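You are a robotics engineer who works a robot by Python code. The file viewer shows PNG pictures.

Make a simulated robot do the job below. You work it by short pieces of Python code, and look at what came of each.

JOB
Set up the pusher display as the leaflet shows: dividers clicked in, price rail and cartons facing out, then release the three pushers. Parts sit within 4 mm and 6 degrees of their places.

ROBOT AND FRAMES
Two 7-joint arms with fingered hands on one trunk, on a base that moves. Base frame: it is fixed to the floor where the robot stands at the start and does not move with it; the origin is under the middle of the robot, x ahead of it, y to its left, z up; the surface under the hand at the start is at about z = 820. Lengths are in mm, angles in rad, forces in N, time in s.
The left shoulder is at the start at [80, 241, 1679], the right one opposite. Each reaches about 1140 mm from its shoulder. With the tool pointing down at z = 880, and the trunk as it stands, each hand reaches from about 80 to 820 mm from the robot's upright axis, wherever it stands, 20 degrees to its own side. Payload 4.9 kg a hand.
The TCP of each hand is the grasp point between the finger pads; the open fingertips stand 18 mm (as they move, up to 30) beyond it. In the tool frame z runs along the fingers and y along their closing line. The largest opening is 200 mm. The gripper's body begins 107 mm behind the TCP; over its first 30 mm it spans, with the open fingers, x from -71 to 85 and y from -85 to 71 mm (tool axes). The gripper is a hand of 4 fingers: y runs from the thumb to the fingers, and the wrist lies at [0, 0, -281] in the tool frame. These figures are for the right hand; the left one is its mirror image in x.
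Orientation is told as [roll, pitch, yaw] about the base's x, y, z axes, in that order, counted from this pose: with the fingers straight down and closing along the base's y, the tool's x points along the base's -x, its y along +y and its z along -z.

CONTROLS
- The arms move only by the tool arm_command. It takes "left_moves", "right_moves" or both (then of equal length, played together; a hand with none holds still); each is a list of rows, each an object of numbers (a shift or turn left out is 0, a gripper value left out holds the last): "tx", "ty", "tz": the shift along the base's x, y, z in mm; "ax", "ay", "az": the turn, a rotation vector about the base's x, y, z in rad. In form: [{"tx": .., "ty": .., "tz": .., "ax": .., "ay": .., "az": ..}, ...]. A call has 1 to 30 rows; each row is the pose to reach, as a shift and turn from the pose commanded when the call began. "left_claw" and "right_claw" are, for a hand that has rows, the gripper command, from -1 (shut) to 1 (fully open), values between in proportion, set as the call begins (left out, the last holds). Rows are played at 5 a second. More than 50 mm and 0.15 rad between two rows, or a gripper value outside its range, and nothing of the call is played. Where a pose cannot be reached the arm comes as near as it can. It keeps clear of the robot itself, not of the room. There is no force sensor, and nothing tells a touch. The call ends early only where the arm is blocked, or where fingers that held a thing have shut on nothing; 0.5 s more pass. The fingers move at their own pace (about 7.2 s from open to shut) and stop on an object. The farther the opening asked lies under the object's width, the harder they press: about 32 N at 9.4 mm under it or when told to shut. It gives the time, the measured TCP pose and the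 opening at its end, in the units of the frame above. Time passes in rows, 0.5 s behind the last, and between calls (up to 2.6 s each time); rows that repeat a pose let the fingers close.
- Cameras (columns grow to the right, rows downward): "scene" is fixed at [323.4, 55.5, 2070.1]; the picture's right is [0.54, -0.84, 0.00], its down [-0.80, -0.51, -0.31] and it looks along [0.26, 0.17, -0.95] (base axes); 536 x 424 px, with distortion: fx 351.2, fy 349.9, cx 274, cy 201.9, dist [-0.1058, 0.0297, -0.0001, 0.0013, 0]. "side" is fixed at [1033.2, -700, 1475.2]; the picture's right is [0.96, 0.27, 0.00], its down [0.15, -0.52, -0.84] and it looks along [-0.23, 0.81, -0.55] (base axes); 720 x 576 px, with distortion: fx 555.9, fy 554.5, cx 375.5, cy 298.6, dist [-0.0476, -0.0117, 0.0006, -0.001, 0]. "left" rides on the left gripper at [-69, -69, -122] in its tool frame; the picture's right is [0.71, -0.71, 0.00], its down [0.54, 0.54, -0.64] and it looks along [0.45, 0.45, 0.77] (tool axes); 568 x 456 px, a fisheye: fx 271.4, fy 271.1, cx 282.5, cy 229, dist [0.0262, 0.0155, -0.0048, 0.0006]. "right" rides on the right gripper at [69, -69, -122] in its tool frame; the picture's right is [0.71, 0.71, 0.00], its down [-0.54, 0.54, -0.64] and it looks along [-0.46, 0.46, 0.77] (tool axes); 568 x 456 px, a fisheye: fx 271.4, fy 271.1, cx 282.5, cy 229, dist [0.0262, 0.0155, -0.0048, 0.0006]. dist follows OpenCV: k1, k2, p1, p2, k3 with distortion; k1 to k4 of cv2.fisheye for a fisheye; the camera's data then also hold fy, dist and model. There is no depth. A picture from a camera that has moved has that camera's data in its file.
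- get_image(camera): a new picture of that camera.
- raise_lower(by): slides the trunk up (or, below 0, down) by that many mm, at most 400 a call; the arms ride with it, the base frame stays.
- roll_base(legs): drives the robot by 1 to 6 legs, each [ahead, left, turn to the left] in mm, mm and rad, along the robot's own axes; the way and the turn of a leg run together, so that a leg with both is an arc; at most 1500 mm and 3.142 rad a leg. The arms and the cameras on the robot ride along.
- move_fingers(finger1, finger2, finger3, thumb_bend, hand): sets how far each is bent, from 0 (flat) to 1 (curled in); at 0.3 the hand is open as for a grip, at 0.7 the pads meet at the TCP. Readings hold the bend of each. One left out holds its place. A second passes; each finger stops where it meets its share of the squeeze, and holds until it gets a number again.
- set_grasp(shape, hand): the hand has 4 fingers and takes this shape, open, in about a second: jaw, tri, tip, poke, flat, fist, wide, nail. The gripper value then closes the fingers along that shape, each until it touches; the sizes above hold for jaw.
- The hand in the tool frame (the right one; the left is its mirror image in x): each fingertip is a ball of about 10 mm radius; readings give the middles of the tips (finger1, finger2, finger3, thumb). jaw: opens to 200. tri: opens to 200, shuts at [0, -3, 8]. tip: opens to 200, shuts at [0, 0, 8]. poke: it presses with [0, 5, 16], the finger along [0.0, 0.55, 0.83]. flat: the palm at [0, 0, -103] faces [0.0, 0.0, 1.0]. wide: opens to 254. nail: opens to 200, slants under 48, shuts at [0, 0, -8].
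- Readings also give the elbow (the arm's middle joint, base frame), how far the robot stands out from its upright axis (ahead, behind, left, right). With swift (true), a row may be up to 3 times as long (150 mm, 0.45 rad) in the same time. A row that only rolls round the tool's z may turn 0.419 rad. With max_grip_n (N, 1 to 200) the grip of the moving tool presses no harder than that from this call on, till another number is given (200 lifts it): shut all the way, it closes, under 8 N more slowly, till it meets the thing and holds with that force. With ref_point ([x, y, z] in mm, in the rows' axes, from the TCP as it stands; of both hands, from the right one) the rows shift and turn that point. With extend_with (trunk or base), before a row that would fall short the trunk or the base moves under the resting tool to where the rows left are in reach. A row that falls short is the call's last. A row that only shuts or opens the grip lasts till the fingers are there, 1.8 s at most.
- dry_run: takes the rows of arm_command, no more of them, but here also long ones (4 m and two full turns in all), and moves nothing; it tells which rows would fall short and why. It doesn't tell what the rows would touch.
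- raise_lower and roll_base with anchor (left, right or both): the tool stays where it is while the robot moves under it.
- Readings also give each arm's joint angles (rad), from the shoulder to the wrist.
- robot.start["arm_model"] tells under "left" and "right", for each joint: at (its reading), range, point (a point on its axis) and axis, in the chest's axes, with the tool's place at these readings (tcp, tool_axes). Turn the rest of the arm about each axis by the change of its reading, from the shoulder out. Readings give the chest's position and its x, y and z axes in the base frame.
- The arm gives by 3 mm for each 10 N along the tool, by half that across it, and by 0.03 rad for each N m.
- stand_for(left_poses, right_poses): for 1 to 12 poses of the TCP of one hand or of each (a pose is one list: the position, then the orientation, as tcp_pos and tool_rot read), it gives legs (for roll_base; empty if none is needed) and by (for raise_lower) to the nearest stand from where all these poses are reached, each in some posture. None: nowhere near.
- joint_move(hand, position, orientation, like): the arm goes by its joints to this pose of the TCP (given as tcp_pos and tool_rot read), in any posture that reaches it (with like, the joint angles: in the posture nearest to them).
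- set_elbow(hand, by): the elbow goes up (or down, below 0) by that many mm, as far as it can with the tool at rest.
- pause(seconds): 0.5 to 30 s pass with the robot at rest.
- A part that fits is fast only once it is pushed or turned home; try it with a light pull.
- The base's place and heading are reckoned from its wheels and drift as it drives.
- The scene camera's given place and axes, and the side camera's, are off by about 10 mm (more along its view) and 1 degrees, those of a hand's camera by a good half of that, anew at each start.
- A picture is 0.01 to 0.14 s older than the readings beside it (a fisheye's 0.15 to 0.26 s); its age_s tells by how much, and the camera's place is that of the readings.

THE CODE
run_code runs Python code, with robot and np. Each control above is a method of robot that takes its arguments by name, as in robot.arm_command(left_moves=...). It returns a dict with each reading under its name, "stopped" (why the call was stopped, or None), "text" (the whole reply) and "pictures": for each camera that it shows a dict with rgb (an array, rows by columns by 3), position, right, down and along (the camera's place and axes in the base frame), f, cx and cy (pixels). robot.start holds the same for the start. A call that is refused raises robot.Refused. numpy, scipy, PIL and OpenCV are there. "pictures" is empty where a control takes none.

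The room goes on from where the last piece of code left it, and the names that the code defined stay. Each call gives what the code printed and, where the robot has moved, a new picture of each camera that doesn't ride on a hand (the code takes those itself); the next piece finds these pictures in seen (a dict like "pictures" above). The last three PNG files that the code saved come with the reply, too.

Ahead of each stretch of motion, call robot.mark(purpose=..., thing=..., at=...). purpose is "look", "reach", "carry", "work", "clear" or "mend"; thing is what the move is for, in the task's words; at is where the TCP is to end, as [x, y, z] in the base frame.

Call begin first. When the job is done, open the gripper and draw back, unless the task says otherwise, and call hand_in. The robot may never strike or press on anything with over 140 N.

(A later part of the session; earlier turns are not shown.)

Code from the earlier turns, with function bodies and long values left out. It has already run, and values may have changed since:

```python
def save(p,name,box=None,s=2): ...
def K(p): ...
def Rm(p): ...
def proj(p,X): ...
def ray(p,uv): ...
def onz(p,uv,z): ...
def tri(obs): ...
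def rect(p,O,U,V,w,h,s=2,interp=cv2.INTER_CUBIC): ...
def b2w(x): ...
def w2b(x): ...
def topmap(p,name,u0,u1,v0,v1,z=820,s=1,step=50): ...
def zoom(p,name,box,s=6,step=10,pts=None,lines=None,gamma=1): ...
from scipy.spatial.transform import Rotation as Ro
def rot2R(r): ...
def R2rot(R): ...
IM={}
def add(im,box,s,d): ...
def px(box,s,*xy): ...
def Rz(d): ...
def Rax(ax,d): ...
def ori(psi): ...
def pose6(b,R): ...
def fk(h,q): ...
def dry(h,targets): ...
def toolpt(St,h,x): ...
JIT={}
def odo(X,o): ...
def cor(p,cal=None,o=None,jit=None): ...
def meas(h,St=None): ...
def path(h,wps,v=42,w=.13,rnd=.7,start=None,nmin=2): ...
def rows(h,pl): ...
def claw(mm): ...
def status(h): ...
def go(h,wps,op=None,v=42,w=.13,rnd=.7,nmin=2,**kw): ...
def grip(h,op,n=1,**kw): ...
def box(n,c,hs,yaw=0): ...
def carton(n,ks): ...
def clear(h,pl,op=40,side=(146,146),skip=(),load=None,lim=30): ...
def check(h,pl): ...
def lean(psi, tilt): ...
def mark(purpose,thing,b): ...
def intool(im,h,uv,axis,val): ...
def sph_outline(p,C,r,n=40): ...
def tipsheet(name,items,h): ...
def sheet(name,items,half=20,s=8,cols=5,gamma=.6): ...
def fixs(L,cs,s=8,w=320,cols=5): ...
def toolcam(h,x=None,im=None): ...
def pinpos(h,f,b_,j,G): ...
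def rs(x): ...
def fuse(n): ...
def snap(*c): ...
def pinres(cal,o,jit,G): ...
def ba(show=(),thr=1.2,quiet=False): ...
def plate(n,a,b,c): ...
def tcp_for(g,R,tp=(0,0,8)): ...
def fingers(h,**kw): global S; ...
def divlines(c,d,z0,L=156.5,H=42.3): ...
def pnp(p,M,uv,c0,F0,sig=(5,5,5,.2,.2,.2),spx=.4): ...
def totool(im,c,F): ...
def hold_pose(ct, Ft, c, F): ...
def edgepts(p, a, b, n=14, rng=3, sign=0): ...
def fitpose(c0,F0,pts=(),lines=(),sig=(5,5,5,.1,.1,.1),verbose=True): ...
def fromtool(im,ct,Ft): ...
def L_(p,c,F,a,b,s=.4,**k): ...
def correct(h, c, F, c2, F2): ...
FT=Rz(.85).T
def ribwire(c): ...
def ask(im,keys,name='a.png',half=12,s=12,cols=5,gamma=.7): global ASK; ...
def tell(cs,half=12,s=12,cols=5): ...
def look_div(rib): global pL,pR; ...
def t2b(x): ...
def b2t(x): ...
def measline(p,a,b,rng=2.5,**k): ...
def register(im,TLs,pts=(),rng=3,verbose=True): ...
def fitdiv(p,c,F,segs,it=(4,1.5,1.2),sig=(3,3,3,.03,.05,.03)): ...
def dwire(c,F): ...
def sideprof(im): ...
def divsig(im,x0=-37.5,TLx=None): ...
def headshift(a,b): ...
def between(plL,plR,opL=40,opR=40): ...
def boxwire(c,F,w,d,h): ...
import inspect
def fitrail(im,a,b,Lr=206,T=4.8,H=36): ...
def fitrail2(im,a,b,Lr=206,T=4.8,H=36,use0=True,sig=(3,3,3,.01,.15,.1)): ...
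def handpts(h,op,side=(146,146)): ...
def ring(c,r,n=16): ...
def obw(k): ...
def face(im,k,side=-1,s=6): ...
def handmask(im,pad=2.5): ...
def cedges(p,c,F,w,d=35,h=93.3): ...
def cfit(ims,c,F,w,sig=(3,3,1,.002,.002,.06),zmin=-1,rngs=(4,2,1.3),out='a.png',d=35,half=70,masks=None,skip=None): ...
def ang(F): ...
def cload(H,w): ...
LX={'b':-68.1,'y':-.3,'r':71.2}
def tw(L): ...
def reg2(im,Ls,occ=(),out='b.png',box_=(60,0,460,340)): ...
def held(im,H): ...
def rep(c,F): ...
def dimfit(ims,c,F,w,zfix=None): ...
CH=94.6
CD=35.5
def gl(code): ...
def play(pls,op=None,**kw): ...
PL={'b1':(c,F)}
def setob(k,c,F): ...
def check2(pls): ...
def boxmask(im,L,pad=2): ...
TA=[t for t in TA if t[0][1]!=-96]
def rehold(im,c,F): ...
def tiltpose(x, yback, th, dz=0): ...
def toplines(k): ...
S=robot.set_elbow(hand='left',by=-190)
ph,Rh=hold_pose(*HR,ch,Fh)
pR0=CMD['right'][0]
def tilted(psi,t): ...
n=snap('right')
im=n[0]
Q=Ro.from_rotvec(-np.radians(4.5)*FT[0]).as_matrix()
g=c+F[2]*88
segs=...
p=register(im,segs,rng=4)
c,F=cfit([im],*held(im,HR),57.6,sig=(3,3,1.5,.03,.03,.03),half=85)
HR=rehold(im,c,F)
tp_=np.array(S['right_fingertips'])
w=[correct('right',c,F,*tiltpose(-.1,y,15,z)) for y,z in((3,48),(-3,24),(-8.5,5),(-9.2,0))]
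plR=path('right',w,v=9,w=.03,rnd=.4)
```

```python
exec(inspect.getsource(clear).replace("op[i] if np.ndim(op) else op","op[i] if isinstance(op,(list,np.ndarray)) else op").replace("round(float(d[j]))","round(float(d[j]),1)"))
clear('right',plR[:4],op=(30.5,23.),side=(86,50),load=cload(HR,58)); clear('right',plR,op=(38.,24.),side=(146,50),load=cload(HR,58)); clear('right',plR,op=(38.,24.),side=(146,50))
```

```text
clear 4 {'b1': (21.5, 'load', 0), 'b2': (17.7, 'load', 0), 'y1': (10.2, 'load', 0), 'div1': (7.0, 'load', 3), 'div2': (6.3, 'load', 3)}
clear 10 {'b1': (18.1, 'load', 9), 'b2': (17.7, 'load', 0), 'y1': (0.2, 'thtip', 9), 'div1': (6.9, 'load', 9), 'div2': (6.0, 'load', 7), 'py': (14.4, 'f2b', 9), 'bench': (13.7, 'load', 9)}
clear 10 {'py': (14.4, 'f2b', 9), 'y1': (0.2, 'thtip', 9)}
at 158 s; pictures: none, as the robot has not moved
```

```python
w=[correct('right',c,F,*tiltpose(-.1,y,15.5,z)) for y,z in((3,48),(-2,24),(-7.5,5),(-8.7,0))]
plR=path('right',w,v=9,w=.03,rnd=.4)
clear('right',plR,op=(38.,24.),side=(146,50))
play({'right':plR})
n=snap('right','side','left'); im=n[0]
zoom(cor(im),'b.png',(90,0,530,340),3,20,lines=tw(segs)+boxwire(*fromtool(im,*HR),57.6,CD,CH),gamma=.7)
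zoom(cor(n[1]),'c.png',(255,150,385,300),7,20,gamma=.7)
```

```text
clear 10 {'py': (13.2, 'f2b', 9), 'y1': (1.5, 'thtip', 9)}
right tcp [-135.9  654.7  925.4] err [-0.9 -0.5 -0.2] roterr [-0.28, -0.29, -0.33] w 89.5 elbow [ 278.8  648.2 1212.9] q [0.119, 0.651, -1.585, 1.651, 0.805, -1.632, 1.56] 
  tips [[99.9, -1.0, 7.2], [0.6, 24.4, 10.1], [-49.3, 0.0, 7.4], [-0.1, -27.5, 11.1]] bend [0.34, 0.64, 0.54, 0.65] chest z 1568.8 t 160.3
snap ['right65', 'side65', 'left65']
at 160 s; pictures: scene, side, b.png, c.png
```

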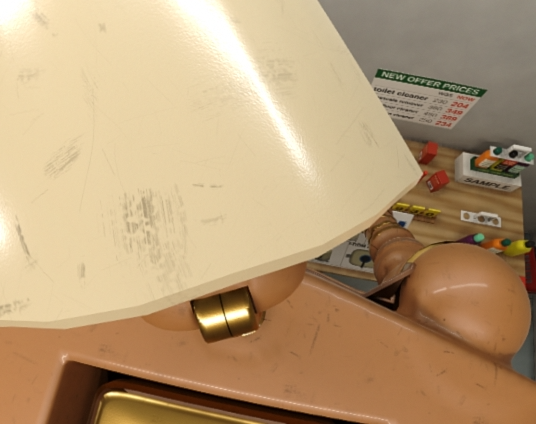

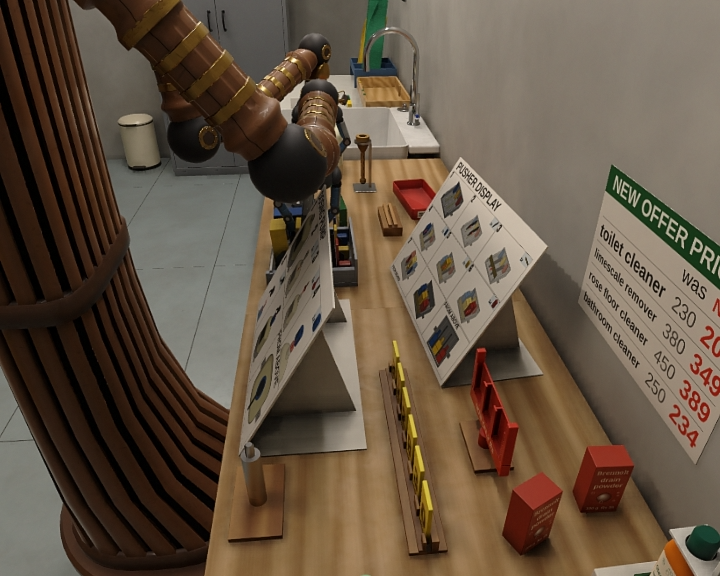

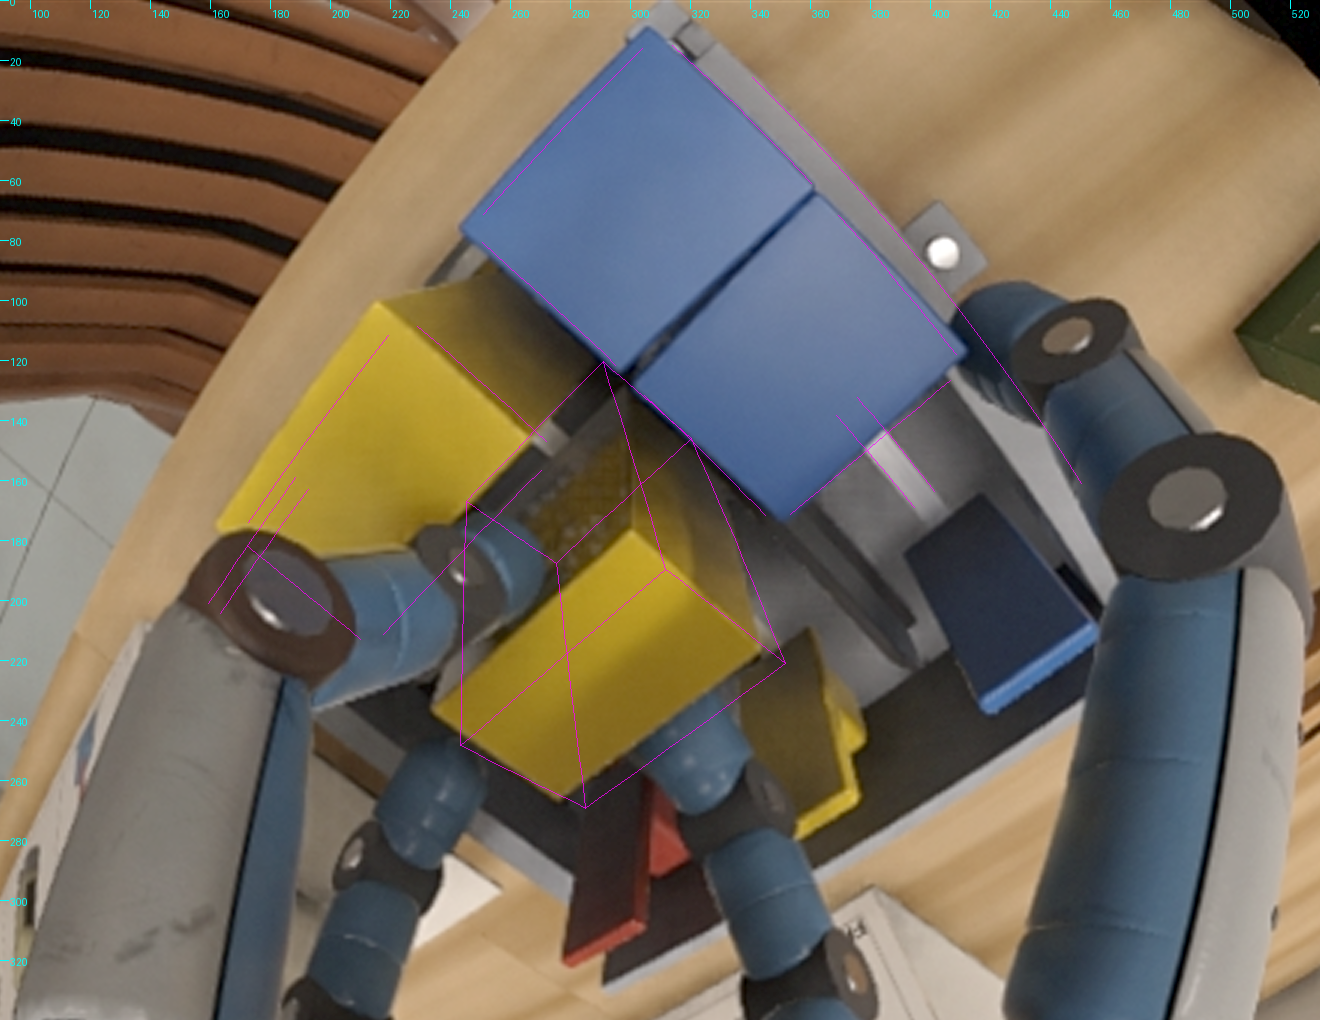

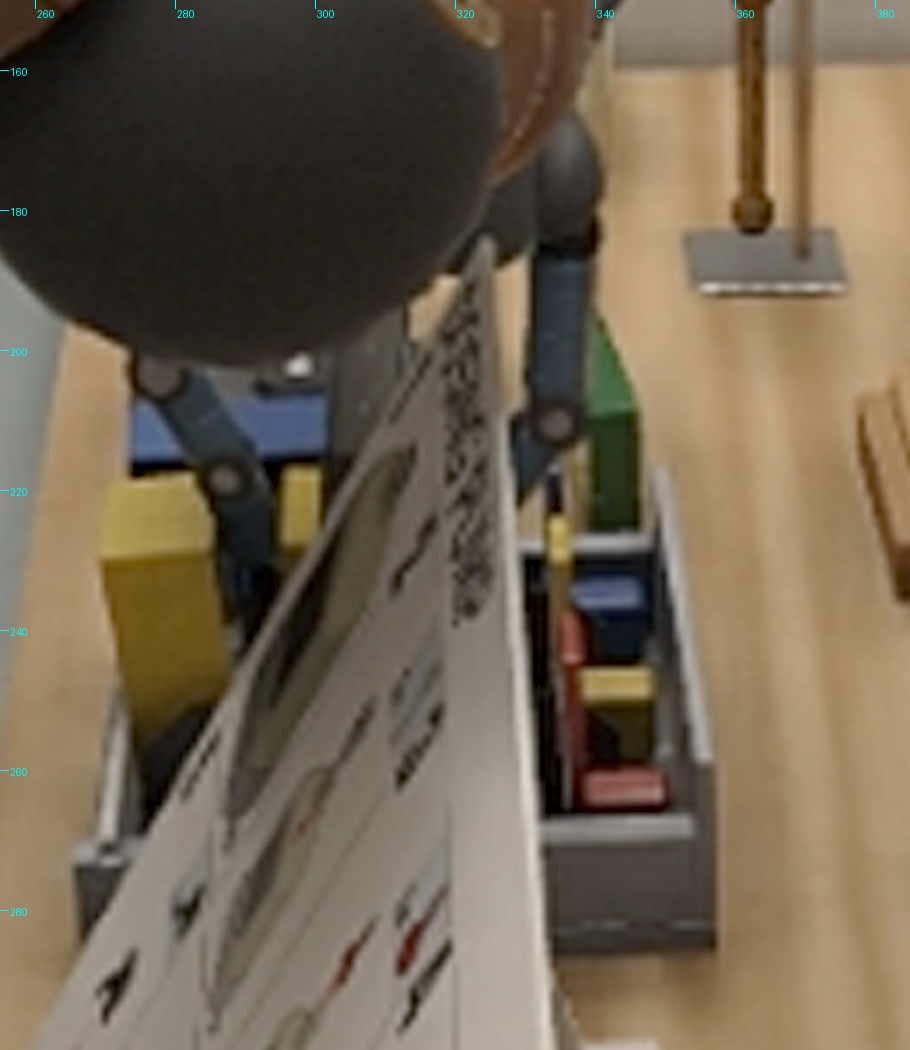

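```python
segs=[((-64,20,.2),(-64,50,.2)),((-72,20,.2),(-72,50,.2)),((-105.5,-70,32),(-105.5,0,32)),((-92.6,35,32),(-92.6,75,32))]+[toplines('b1')[i] for i in(0,1,3)]
p=register(im,segs,rng=4)
zoom(p,'b.png',(140,0,480,300),4,20,lines=tw(segs)+sum([boxwire(t2b([x,61,2]),FT,32,4,80) for x in LX.values()],[]),gamma=.7)
def tz(p,uv,z): return b2t(w2b(onz(p,uv,828.1+z)))
bx=((90,0),3)
print('b1',tz(p,px(*bx,(647,25),(459,229),(622,378),(816,187)),95))
print('b2',tz(p,px(*bx,(818,191),(633,388),(779,519),(968,351)),95))
print('y1',tz(p,px(*bx,(378,302),(215,526),(535,436)),96))
print('y2',tz(p,px(*bx,(634,529),(431,711),(558,801),(762,650)),97))
tp_=np.array(S['right_fingertips']); print('tips',b2t(w2b(IM[im]['tcp']+tp_@IM[im]['toolR'].T)))
print(S['text'])
```

```text
reg right65 [-0.3  1.7 -2.5] [-0.03, -0.02, -0.01] [1.3 2.2 1.7 0.2 1.  0.5 2.5]
b1 [[-89.9 -81.7  95. ]
 [-47.  -81.2  95. ]
 [-46.8 -45.5  95. ]
 [-90.2 -46.6  95. ]]
b2 [[-90.  -46.   95. ]
 [-46.9 -43.1  95. ]
 [-48.8  -9.5  95. ]
 [-91.9 -10.9  95. ]]
y1 [[-29.2 -83.7  96. ]
 [ 27.1 -84.2  96. ]
 [-29.6 -49.1  96. ]]
y2 [[-29.7 -25.8  97. ]
 [ 28.2 -26.6  97. ]
 [ 26.4   7.3  97. ]
 [-30.    7.6  97. ]]
tips [[-98.4  -5.6  89. ]
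 [  1.8  15.1  82.6]
 [ 50.7 -10.5  89.2]
 [  0.5 -36.3  89.6]]
clock: 160.3
left_tcp_pos: [466.0, 686.8, 964.8]
left_tool_rot: [0.006, 0.001, 1.969]
left_gripper_width: 130.9
left_shape: fingers
left_bend: [0.07, 0.58, 0.53, 0.58]
left_fingertips: [[-139.2, 0.4, -9.8], [-0.1, 38.4, 8.1], [52.1, -1.1, 8.4], [-0.6, -39.0, 8.1]]
left_joint angles: [-1.133, 0.145, 1.934, 2.026, -0.148, -1.97, 2.283]
left_elbow: [335.2, 312.1, 1127.6]
right_tcp_pos: [557.4, 369.3, 925.4]
right_tool_rot: [-0.155, -0.003, -1.216]
right_gripper_width: 89.5
right_shape: fingers
right_bend: [0.34, 0.64, 0.54, 0.65]
right_fingertips: [[99.9, -1.0, 7.2], [0.6, 24.4, 10.1], [-49.3, 0.0, 7.4], [-0.1, -27.5, 11.1]]
right_joint angles: [0.119, 0.651, -1.585, 1.651, 0.805, -1.632, 1.56]
right_elbow: [705.4, -18.1, 1212.9]
right joints allow a turn about the tool's z of: [1.745, -4.887]
trunk travel left (down, up): [-587.0, 253.0]
robot x, y, heading: [289.3, 61.5, 0.4]
stands out: [495.0, 300.0, 662.0, 326.0]
chest position: [295.5, 64.5, 1568.8]
chest axes: [[0.9232, 0.3842, -0.003], [-0.3842, 0.9232, -0.0014], [0.0022, 0.0024, 1.0]]
at 160 s; pictures: b.png
```

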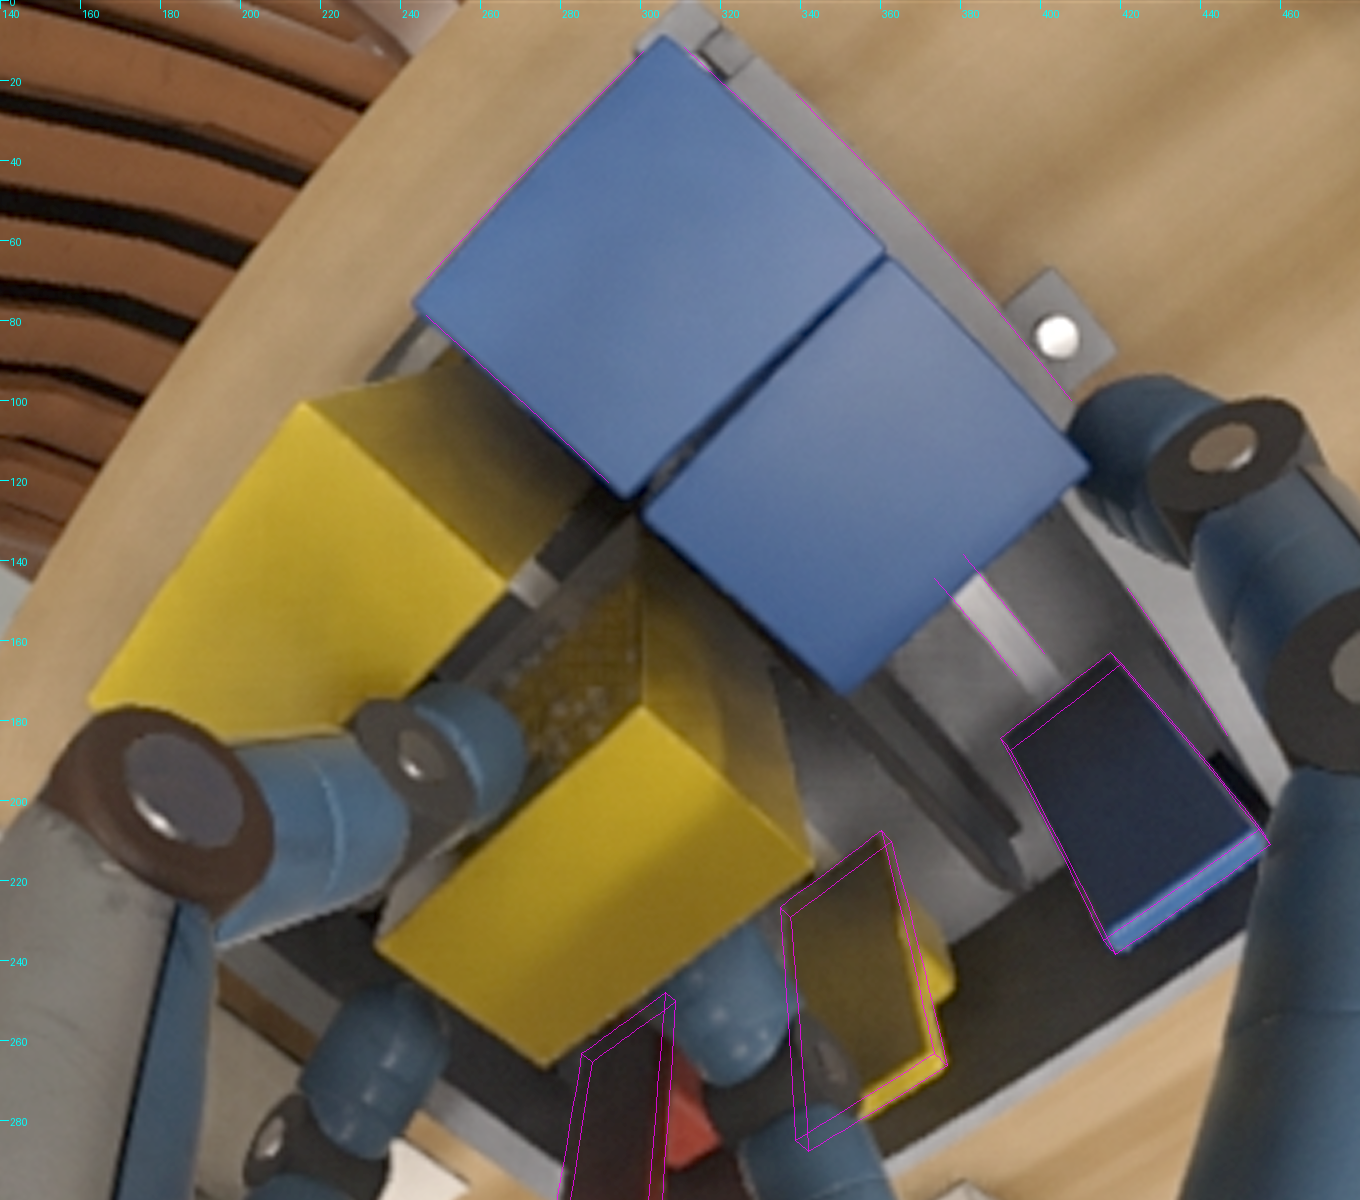

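```python
c,F=tiltpose(0,-5,10); bx=((140,0),4); q=px(*bx,(643,706),(375,946),(543,1068),(816,865))
c,F=fitpose(c,F,pts=[(p,(-28.8,-CD/2,CH),q[0],.4),(p,(28.8,-CD/2,CH),q[1],.4),(p,(28.8,CD/2,CH),q[2],.4),(p,(-28.8,CD/2,CH),q[3],.4)],lines=[(p,(-28.8,-CD/2,0),(-28.8,-CD/2,CH),px(*bx,(641,560),(642,620),(642,680)),.4),(p,(-28.8,CD/2,0),(-28.8,CD/2,CH),px(*bx,(772,672),(790,755),(806,825)),.4)],sig=(10,10,3,.2,.1,.1)); rep(c,F)
c,F=cfit([im],c,F,57.6,sig=(3,3,1.5,.03,.03,.03),half=75,rngs=(1.6,1.3),masks={im:boxmask(im,[(*PL['b2'],43,CD,CH),(*PL['y1'],58,CD,CH)])}); rep(c,F)
print('rear bottom edge',b2t(c+F[1]*CD/2)); print('tips in carton frame',(w2b(IM[im]['tcp']+JIT[im][:3]@IM[im]['Rn']+tp_@IM[im]['toolR'].T)-c)@F.T)
zoom(p,'b.png',(220,110,370,280),7,20,gamma=.5)
```

```text
fit shift [-0.3  6.4 -1.6] rot [ 5.3  0.  -0.6] sd [0.7 1.  0.5 0.5 0.4 0.2] res [0.8 0.4 1.  1.2 0.4 1.3]
bottom [ -0.3 -16.5   0.9] top [-0.3 -8.7 95.2] yaw,tiltx,tilty [-0.6 -0.   4.7]
fit shift [ 0.8 -0.6  0.2] rot [-0.3 -0.6  0.3] sd [0.4 0.2 0.3 0.1 0.2 0.2] res [0.6 1.2 1.1 1.9 0.8 3.3 2.4]
bottom [  0.5 -17.1   1.1] top [-0.5 -8.7 95.3] yaw,tiltx,tilty [-0.3 -0.6  5.1]
rear bottom edge [ 0.6  0.6 -0.5]
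tips in carton frame [[-98.3   5.   87.2]
 [  1.7  26.8  81.7]
 [ 50.8   1.   85.5]
 [  0.7 -25.   84.1]]
at 160 s; pictures: a.png, b.png
```

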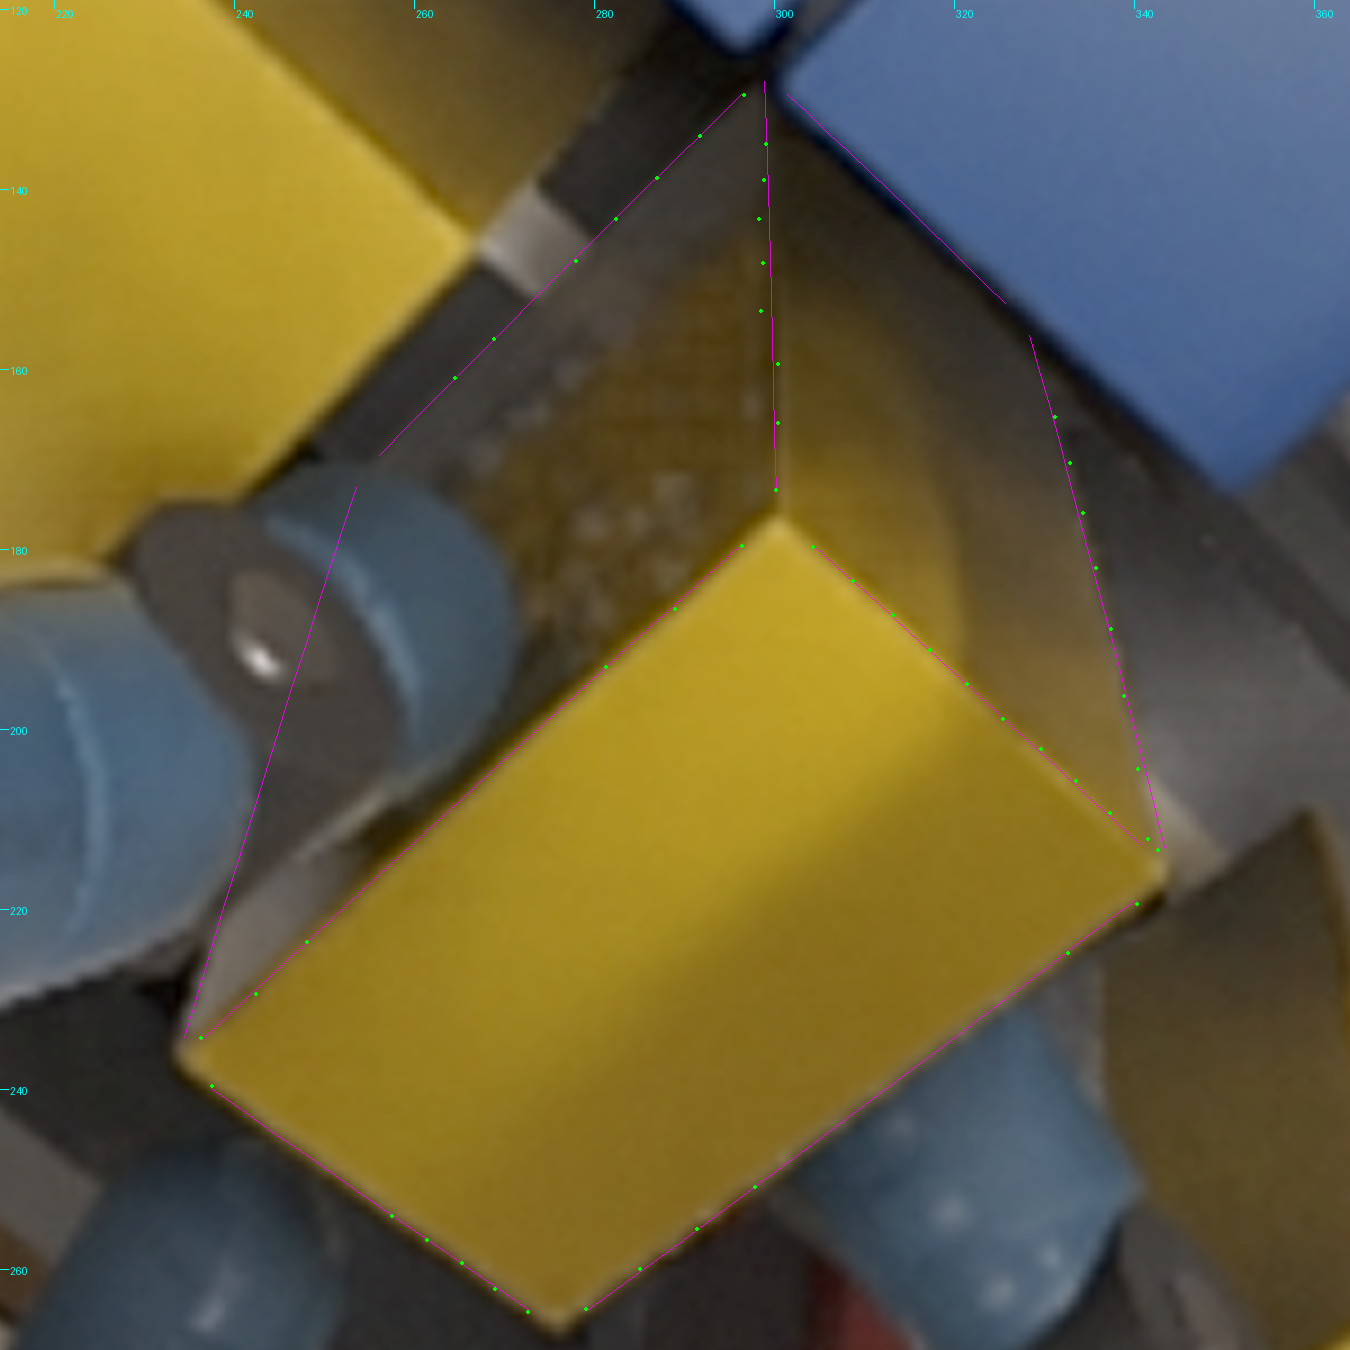

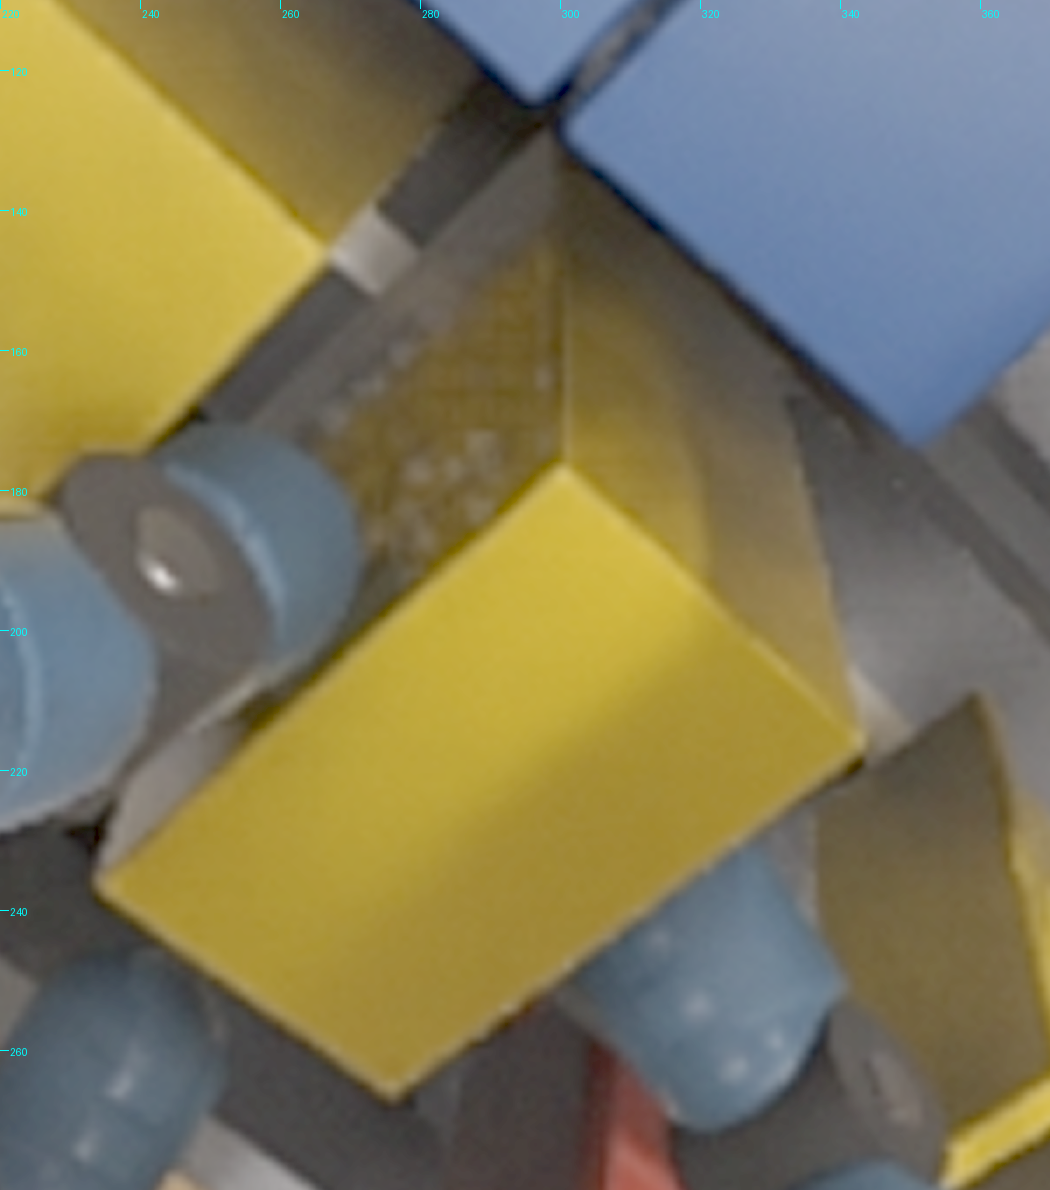

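```python
HR=rehold(im,c,F)
PL['b2']=(t2b([-69.4,-27.4,.5]),Rz(.85+2.6).T); setob('b2',*PL['b2'])
w=[correct('right',c,F,*tiltpose(0,y,t,z)) for y,t,z in((1,7,3),(-7.8,15.5,4),(-8.7,15.5,-.3))]
plR=path('right',w,v=4,w=.04,rnd=.3); check2({'right':plR})
for i in range(len(plR)): clear('right',plR[i:i+1],op=(24.4,27.5),side=(100,50),lim=16)
clear('right',plR[-1:],op=(33.,28.),side=(100,50),lim=16)
```

```text
8 every row is in reach
right fingertips at the last pose, as now bent (base frame): [[523.0, 469.0, 921.0], [583.0, 380.0, 910.0], [581.0, 324.0, 918.0], [536.0, 360.0, 924.0]]
right max step 3.1 0.038
clear 1 {'b2': (-1.2, 'f1tip', 0), 'y1': (0.3, 'thtip', 0)}
clear 1 {'b2': (-0.0, 'f1tip', 0), 'y1': (3.3, 'thtip', 0)}
clear 1 {'b2': (1.1, 'f1tip', 0), 'y1': (5.6, 'thtip', 0)}
clear 1 {'b2': (2.1, 'f1tip', 0), 'y1': (7.3, 'thtip', 0)}
clear 1 {'py': (15.3, 'f2b', 0), 'b2': (3.2, 'f1tip', 0), 'y1': (9.1, 'thtip', 0)}
clear 1 {'py': (13.1, 'f2b', 0), 'b2': (4.1, 'f1tip', 0), 'y1': (10.6, 'thtip', 0)}
clear 1 {'py': (10.8, 'f2b', 0), 'b2': (3.9, 'f1tip', 0), 'y1': (9.6, 'thtip', 0)}
clear 1 {'py': (9.7, 'f2b', 0), 'b2': (3.6, 'f1tip', 0), 'y1': (8.9, 'thtip', 0)}
clear 1 {'py': (4.4, 'f2b', 0), 'b2': (3.6, 'f1tip', 0), 'y1': (8.5, 'thtip', 0)}
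at 160 s; pictures: scene, side
```

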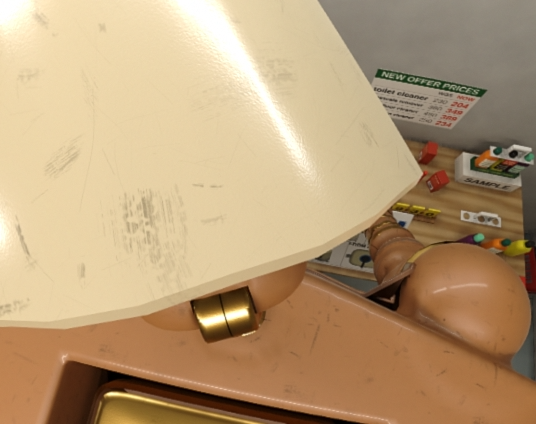

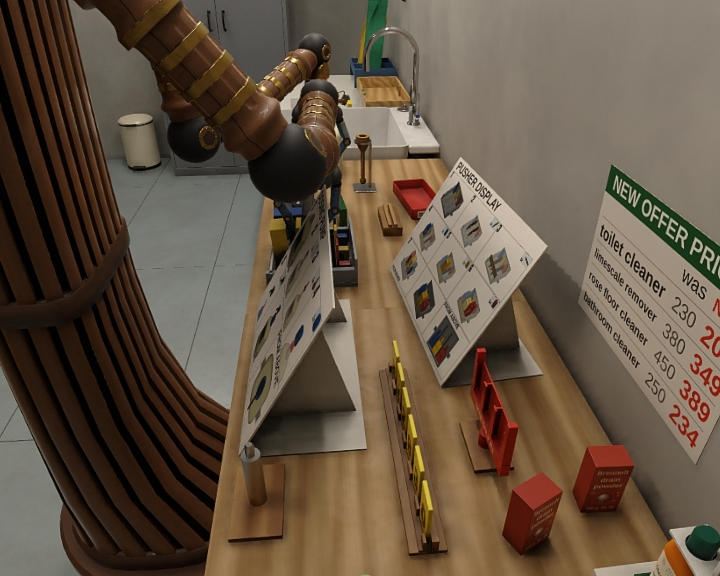

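```python
w=[correct('right',c,F,*tiltpose(0,y,t,z)) for y,t,z in((1,7,3),(-8,14.5,4),(-9,14.5,-.3))]
plR=path('right',w,v=4,w=.04,rnd=.3)
mark('mend','yellow carton',plR[-1][0])
play({'right':plR})
n=snap('right','side'); im=n[0]
p=register(im,segs,rng=4)
c,F=cfit([im],*held(im,HR),57.6,sig=(3,3,1.5,.03,.03,.03),half=75,masks={im:boxmask(im,[(*PL['b2'],43,CD,CH),(*PL['y1'],58,CD,CH)])}); rep(c,F)
tp_=np.array(S['right_fingertips']); W_=w2b(IM[im]['tcp']+JIT[im][:3]@IM[im]['Rn']+tp_@IM[im]['toolR'].T)
print('rear bottom edge',b2t(c+F[1]*CD/2)); print('tips in carton frame',(W_-c)@F.T,b2t(W_))
zoom(p,'b.png',(140,0,480,300),4,20,lines=tw(segs+toplines('y1')+toplines('b2')),gamma=.7)
zoom(cor(n[1]),'c.png',(255,150,385,300),7,20,gamma=.7)
```

```text
right tcp [-136.2  661.5  924.9] err [-1.6 -0.3 -1.3] roterr [0.11, -0.26, -0.18] w 125.2 elbow [ 274.9  653.3 1216.1] q [0.101, 0.651, -1.496, 1.548, 0.96, -1.635, 1.445] 
  tips [[137.5, -0.4, -8.1], [-1.7, 26.3, 9.9], [-49.3, 0.0, 7.4], [0.2, -25.3, 8.7]] bend [0.12, 0.63, 0.54, 0.65] chest z 1568.8 t 162.5
snap ['right66', 'side66']
reg right66 [ 0.8  0.1 -2.1] [0.01, 0.07, -0.06] [1.1 0.1 2.1 0.6 1.1 2.2 2.9]
fit shift [ 2.4  1.1 -0.7] rot [-0.2 -0.7 -1.5] sd [0.2 0.2 0.4 0.2 0.1 0.2] res [3.3 4.7 4.1 1.9 1.9 4.7 4.7 4.9]
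bottom [  2.5 -25.2   3.5] top [ 1.7 -1.7 95.2] yaw,tiltx,tilty [-1.2 -0.5 14.3]
rear bottom edge [ 2.9 -8.  -0.9]
tips in carton frame [[-136.8    3.   105. ]
 [   2.2   27.2   82.6]
 [  49.6    0.6   85.8]
 [  -0.1  -24.2   87.1]] [[-135.1    6.6  102.6]
 [   4.6   21.5   76.8]
 [  51.4   -4.3   87.2]
 [   1.1  -27.1   93.9]]
at 163 s; pictures: scene, side, a.png, b.png, c.png
```

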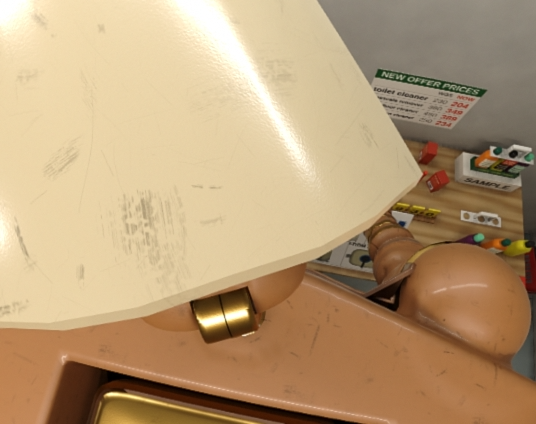

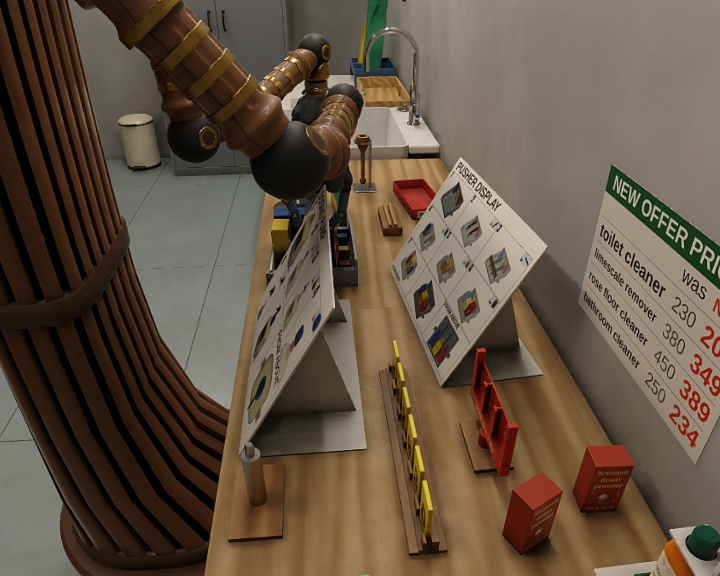

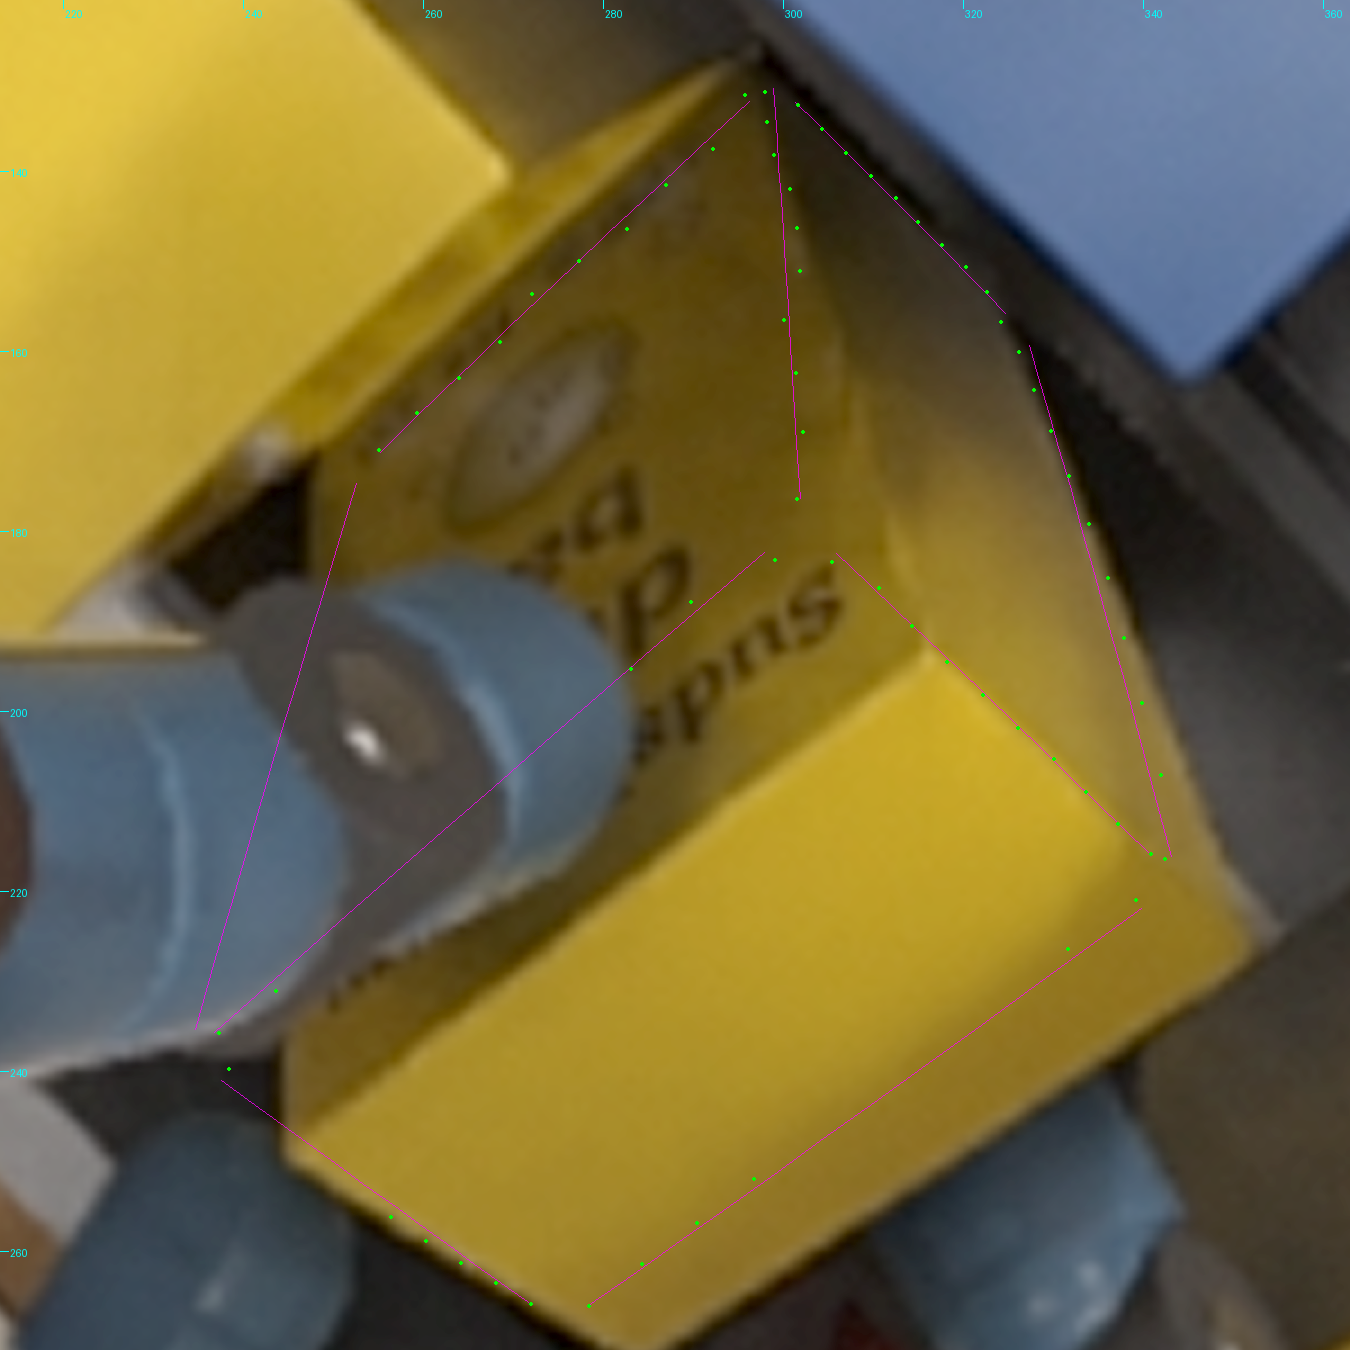

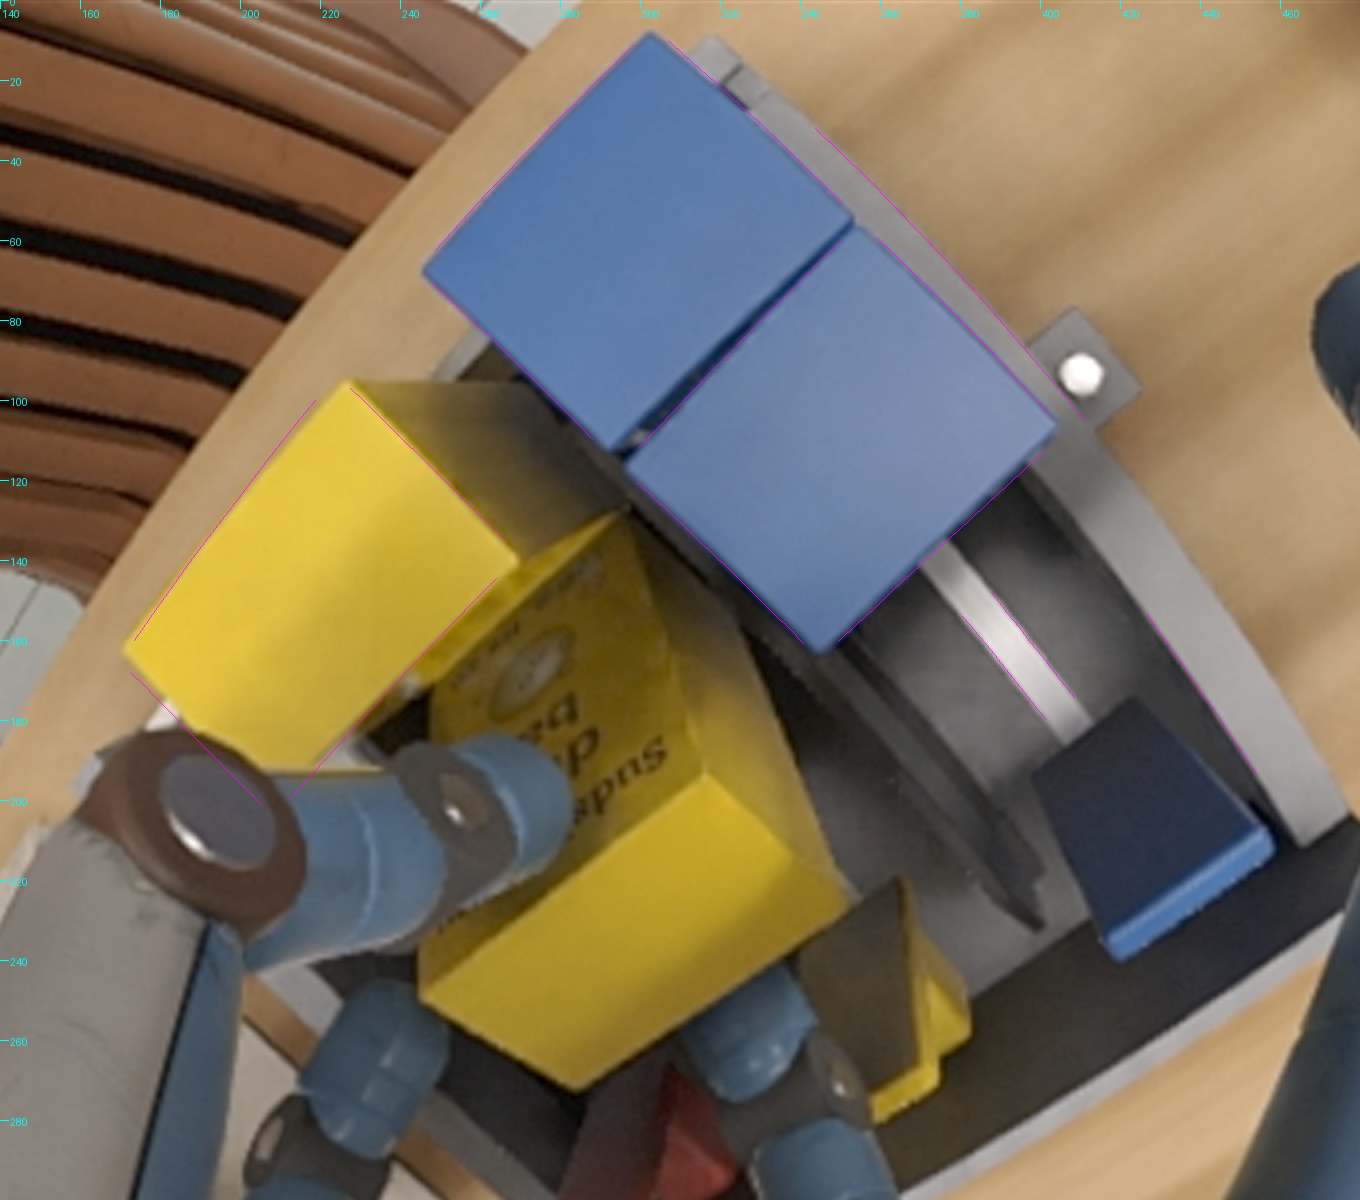

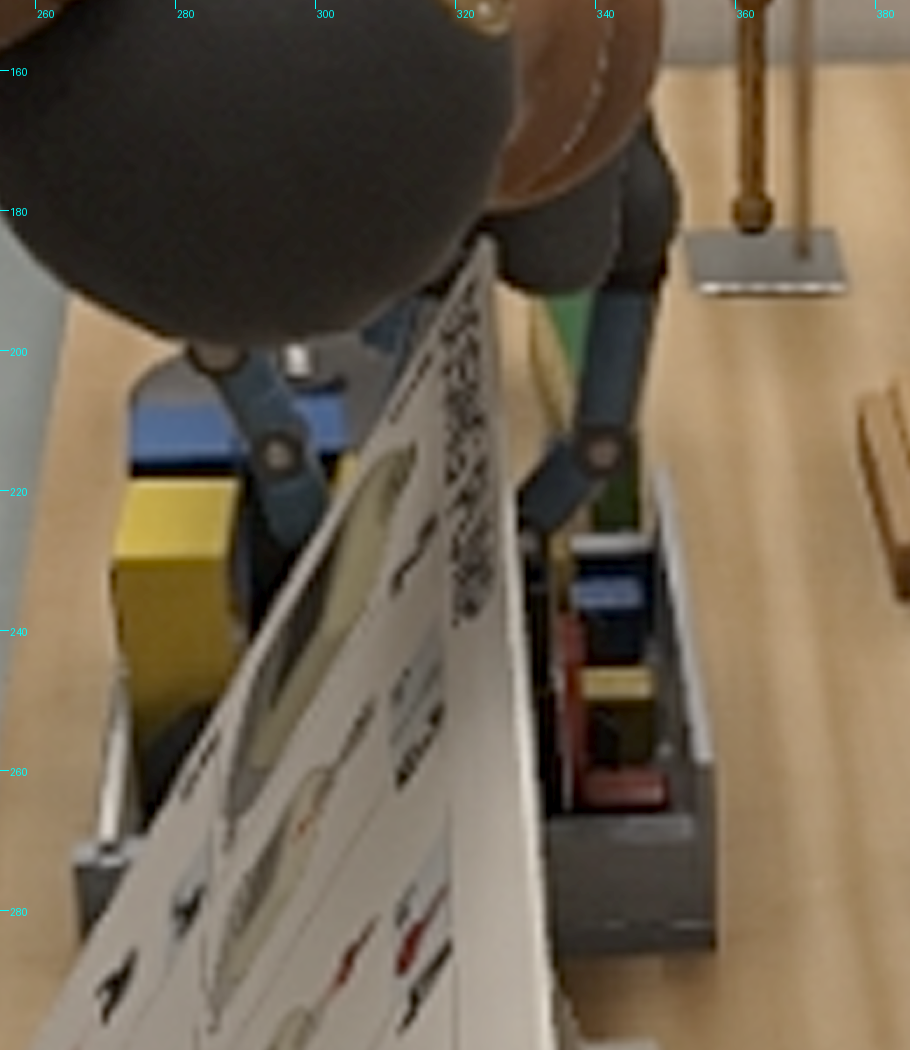

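```python
c,F=tiltpose(0,-9,20); bx=((140,0),4); q=px(*bx,(707,771),(418,1000),(577,1092),(853,904),(629,511))
c,F=fitpose(c,F,pts=[(p,(-28.8,-CD/2,CH),q[0],.4),(p,(28.8,-CD/2,CH),q[1],.4),(p,(28.8,CD/2,CH),q[2],.4),(p,(-28.8,CD/2,CH),q[3],.4),(p,(-28.8,-CD/2,0),q[4],.6)],sig=(10,10,3,.2,.1,.1))
c,F=cfit([im],c,F,57.6,sig=(3,3,1.5,.03,.03,.03),half=75,rngs=(1.6,1.3),masks={im:boxmask(im,[(*PL['b2'],43,CD,CH)])}); rep(c,F)
print('rear bottom edge',b2t(c+F[1]*CD/2),IM[im]['age_s'])
print('y1',tz(p,px(*bx,(348,380),(122,651),(520,561)),95))
```

```text
fit shift [ 2.  -3.3 -0.8] rot [-2.6 -0.6 -2.6] sd [0.6 0.7 0.5 0.4 0.4 0.3] res [0.5 1.6 0.6 1.7 1.4]
fit shift [-0.1 -0.6 -0.2] rot [-0.3  0.2 -0.1] sd [0.2 0.2 0.3 0.1 0.1 0.2] res [0.7 0.7 0.9 0.8 2.4 0.6 3.3 1.4]
bottom [  1.8 -29.7   7. ] top [ 1.4  7.2 94.1] yaw,tiltx,tilty [-2.4 -0.3 22.9]
rear bottom edge [  2.7 -13.3   0.1] 0.187
y1 [[-29.7 -79.2  95. ]
 [ 26.9 -81.9  95. ]
 [-28.4 -44.8  95. ]]
at 163 s; pictures: a.png
```

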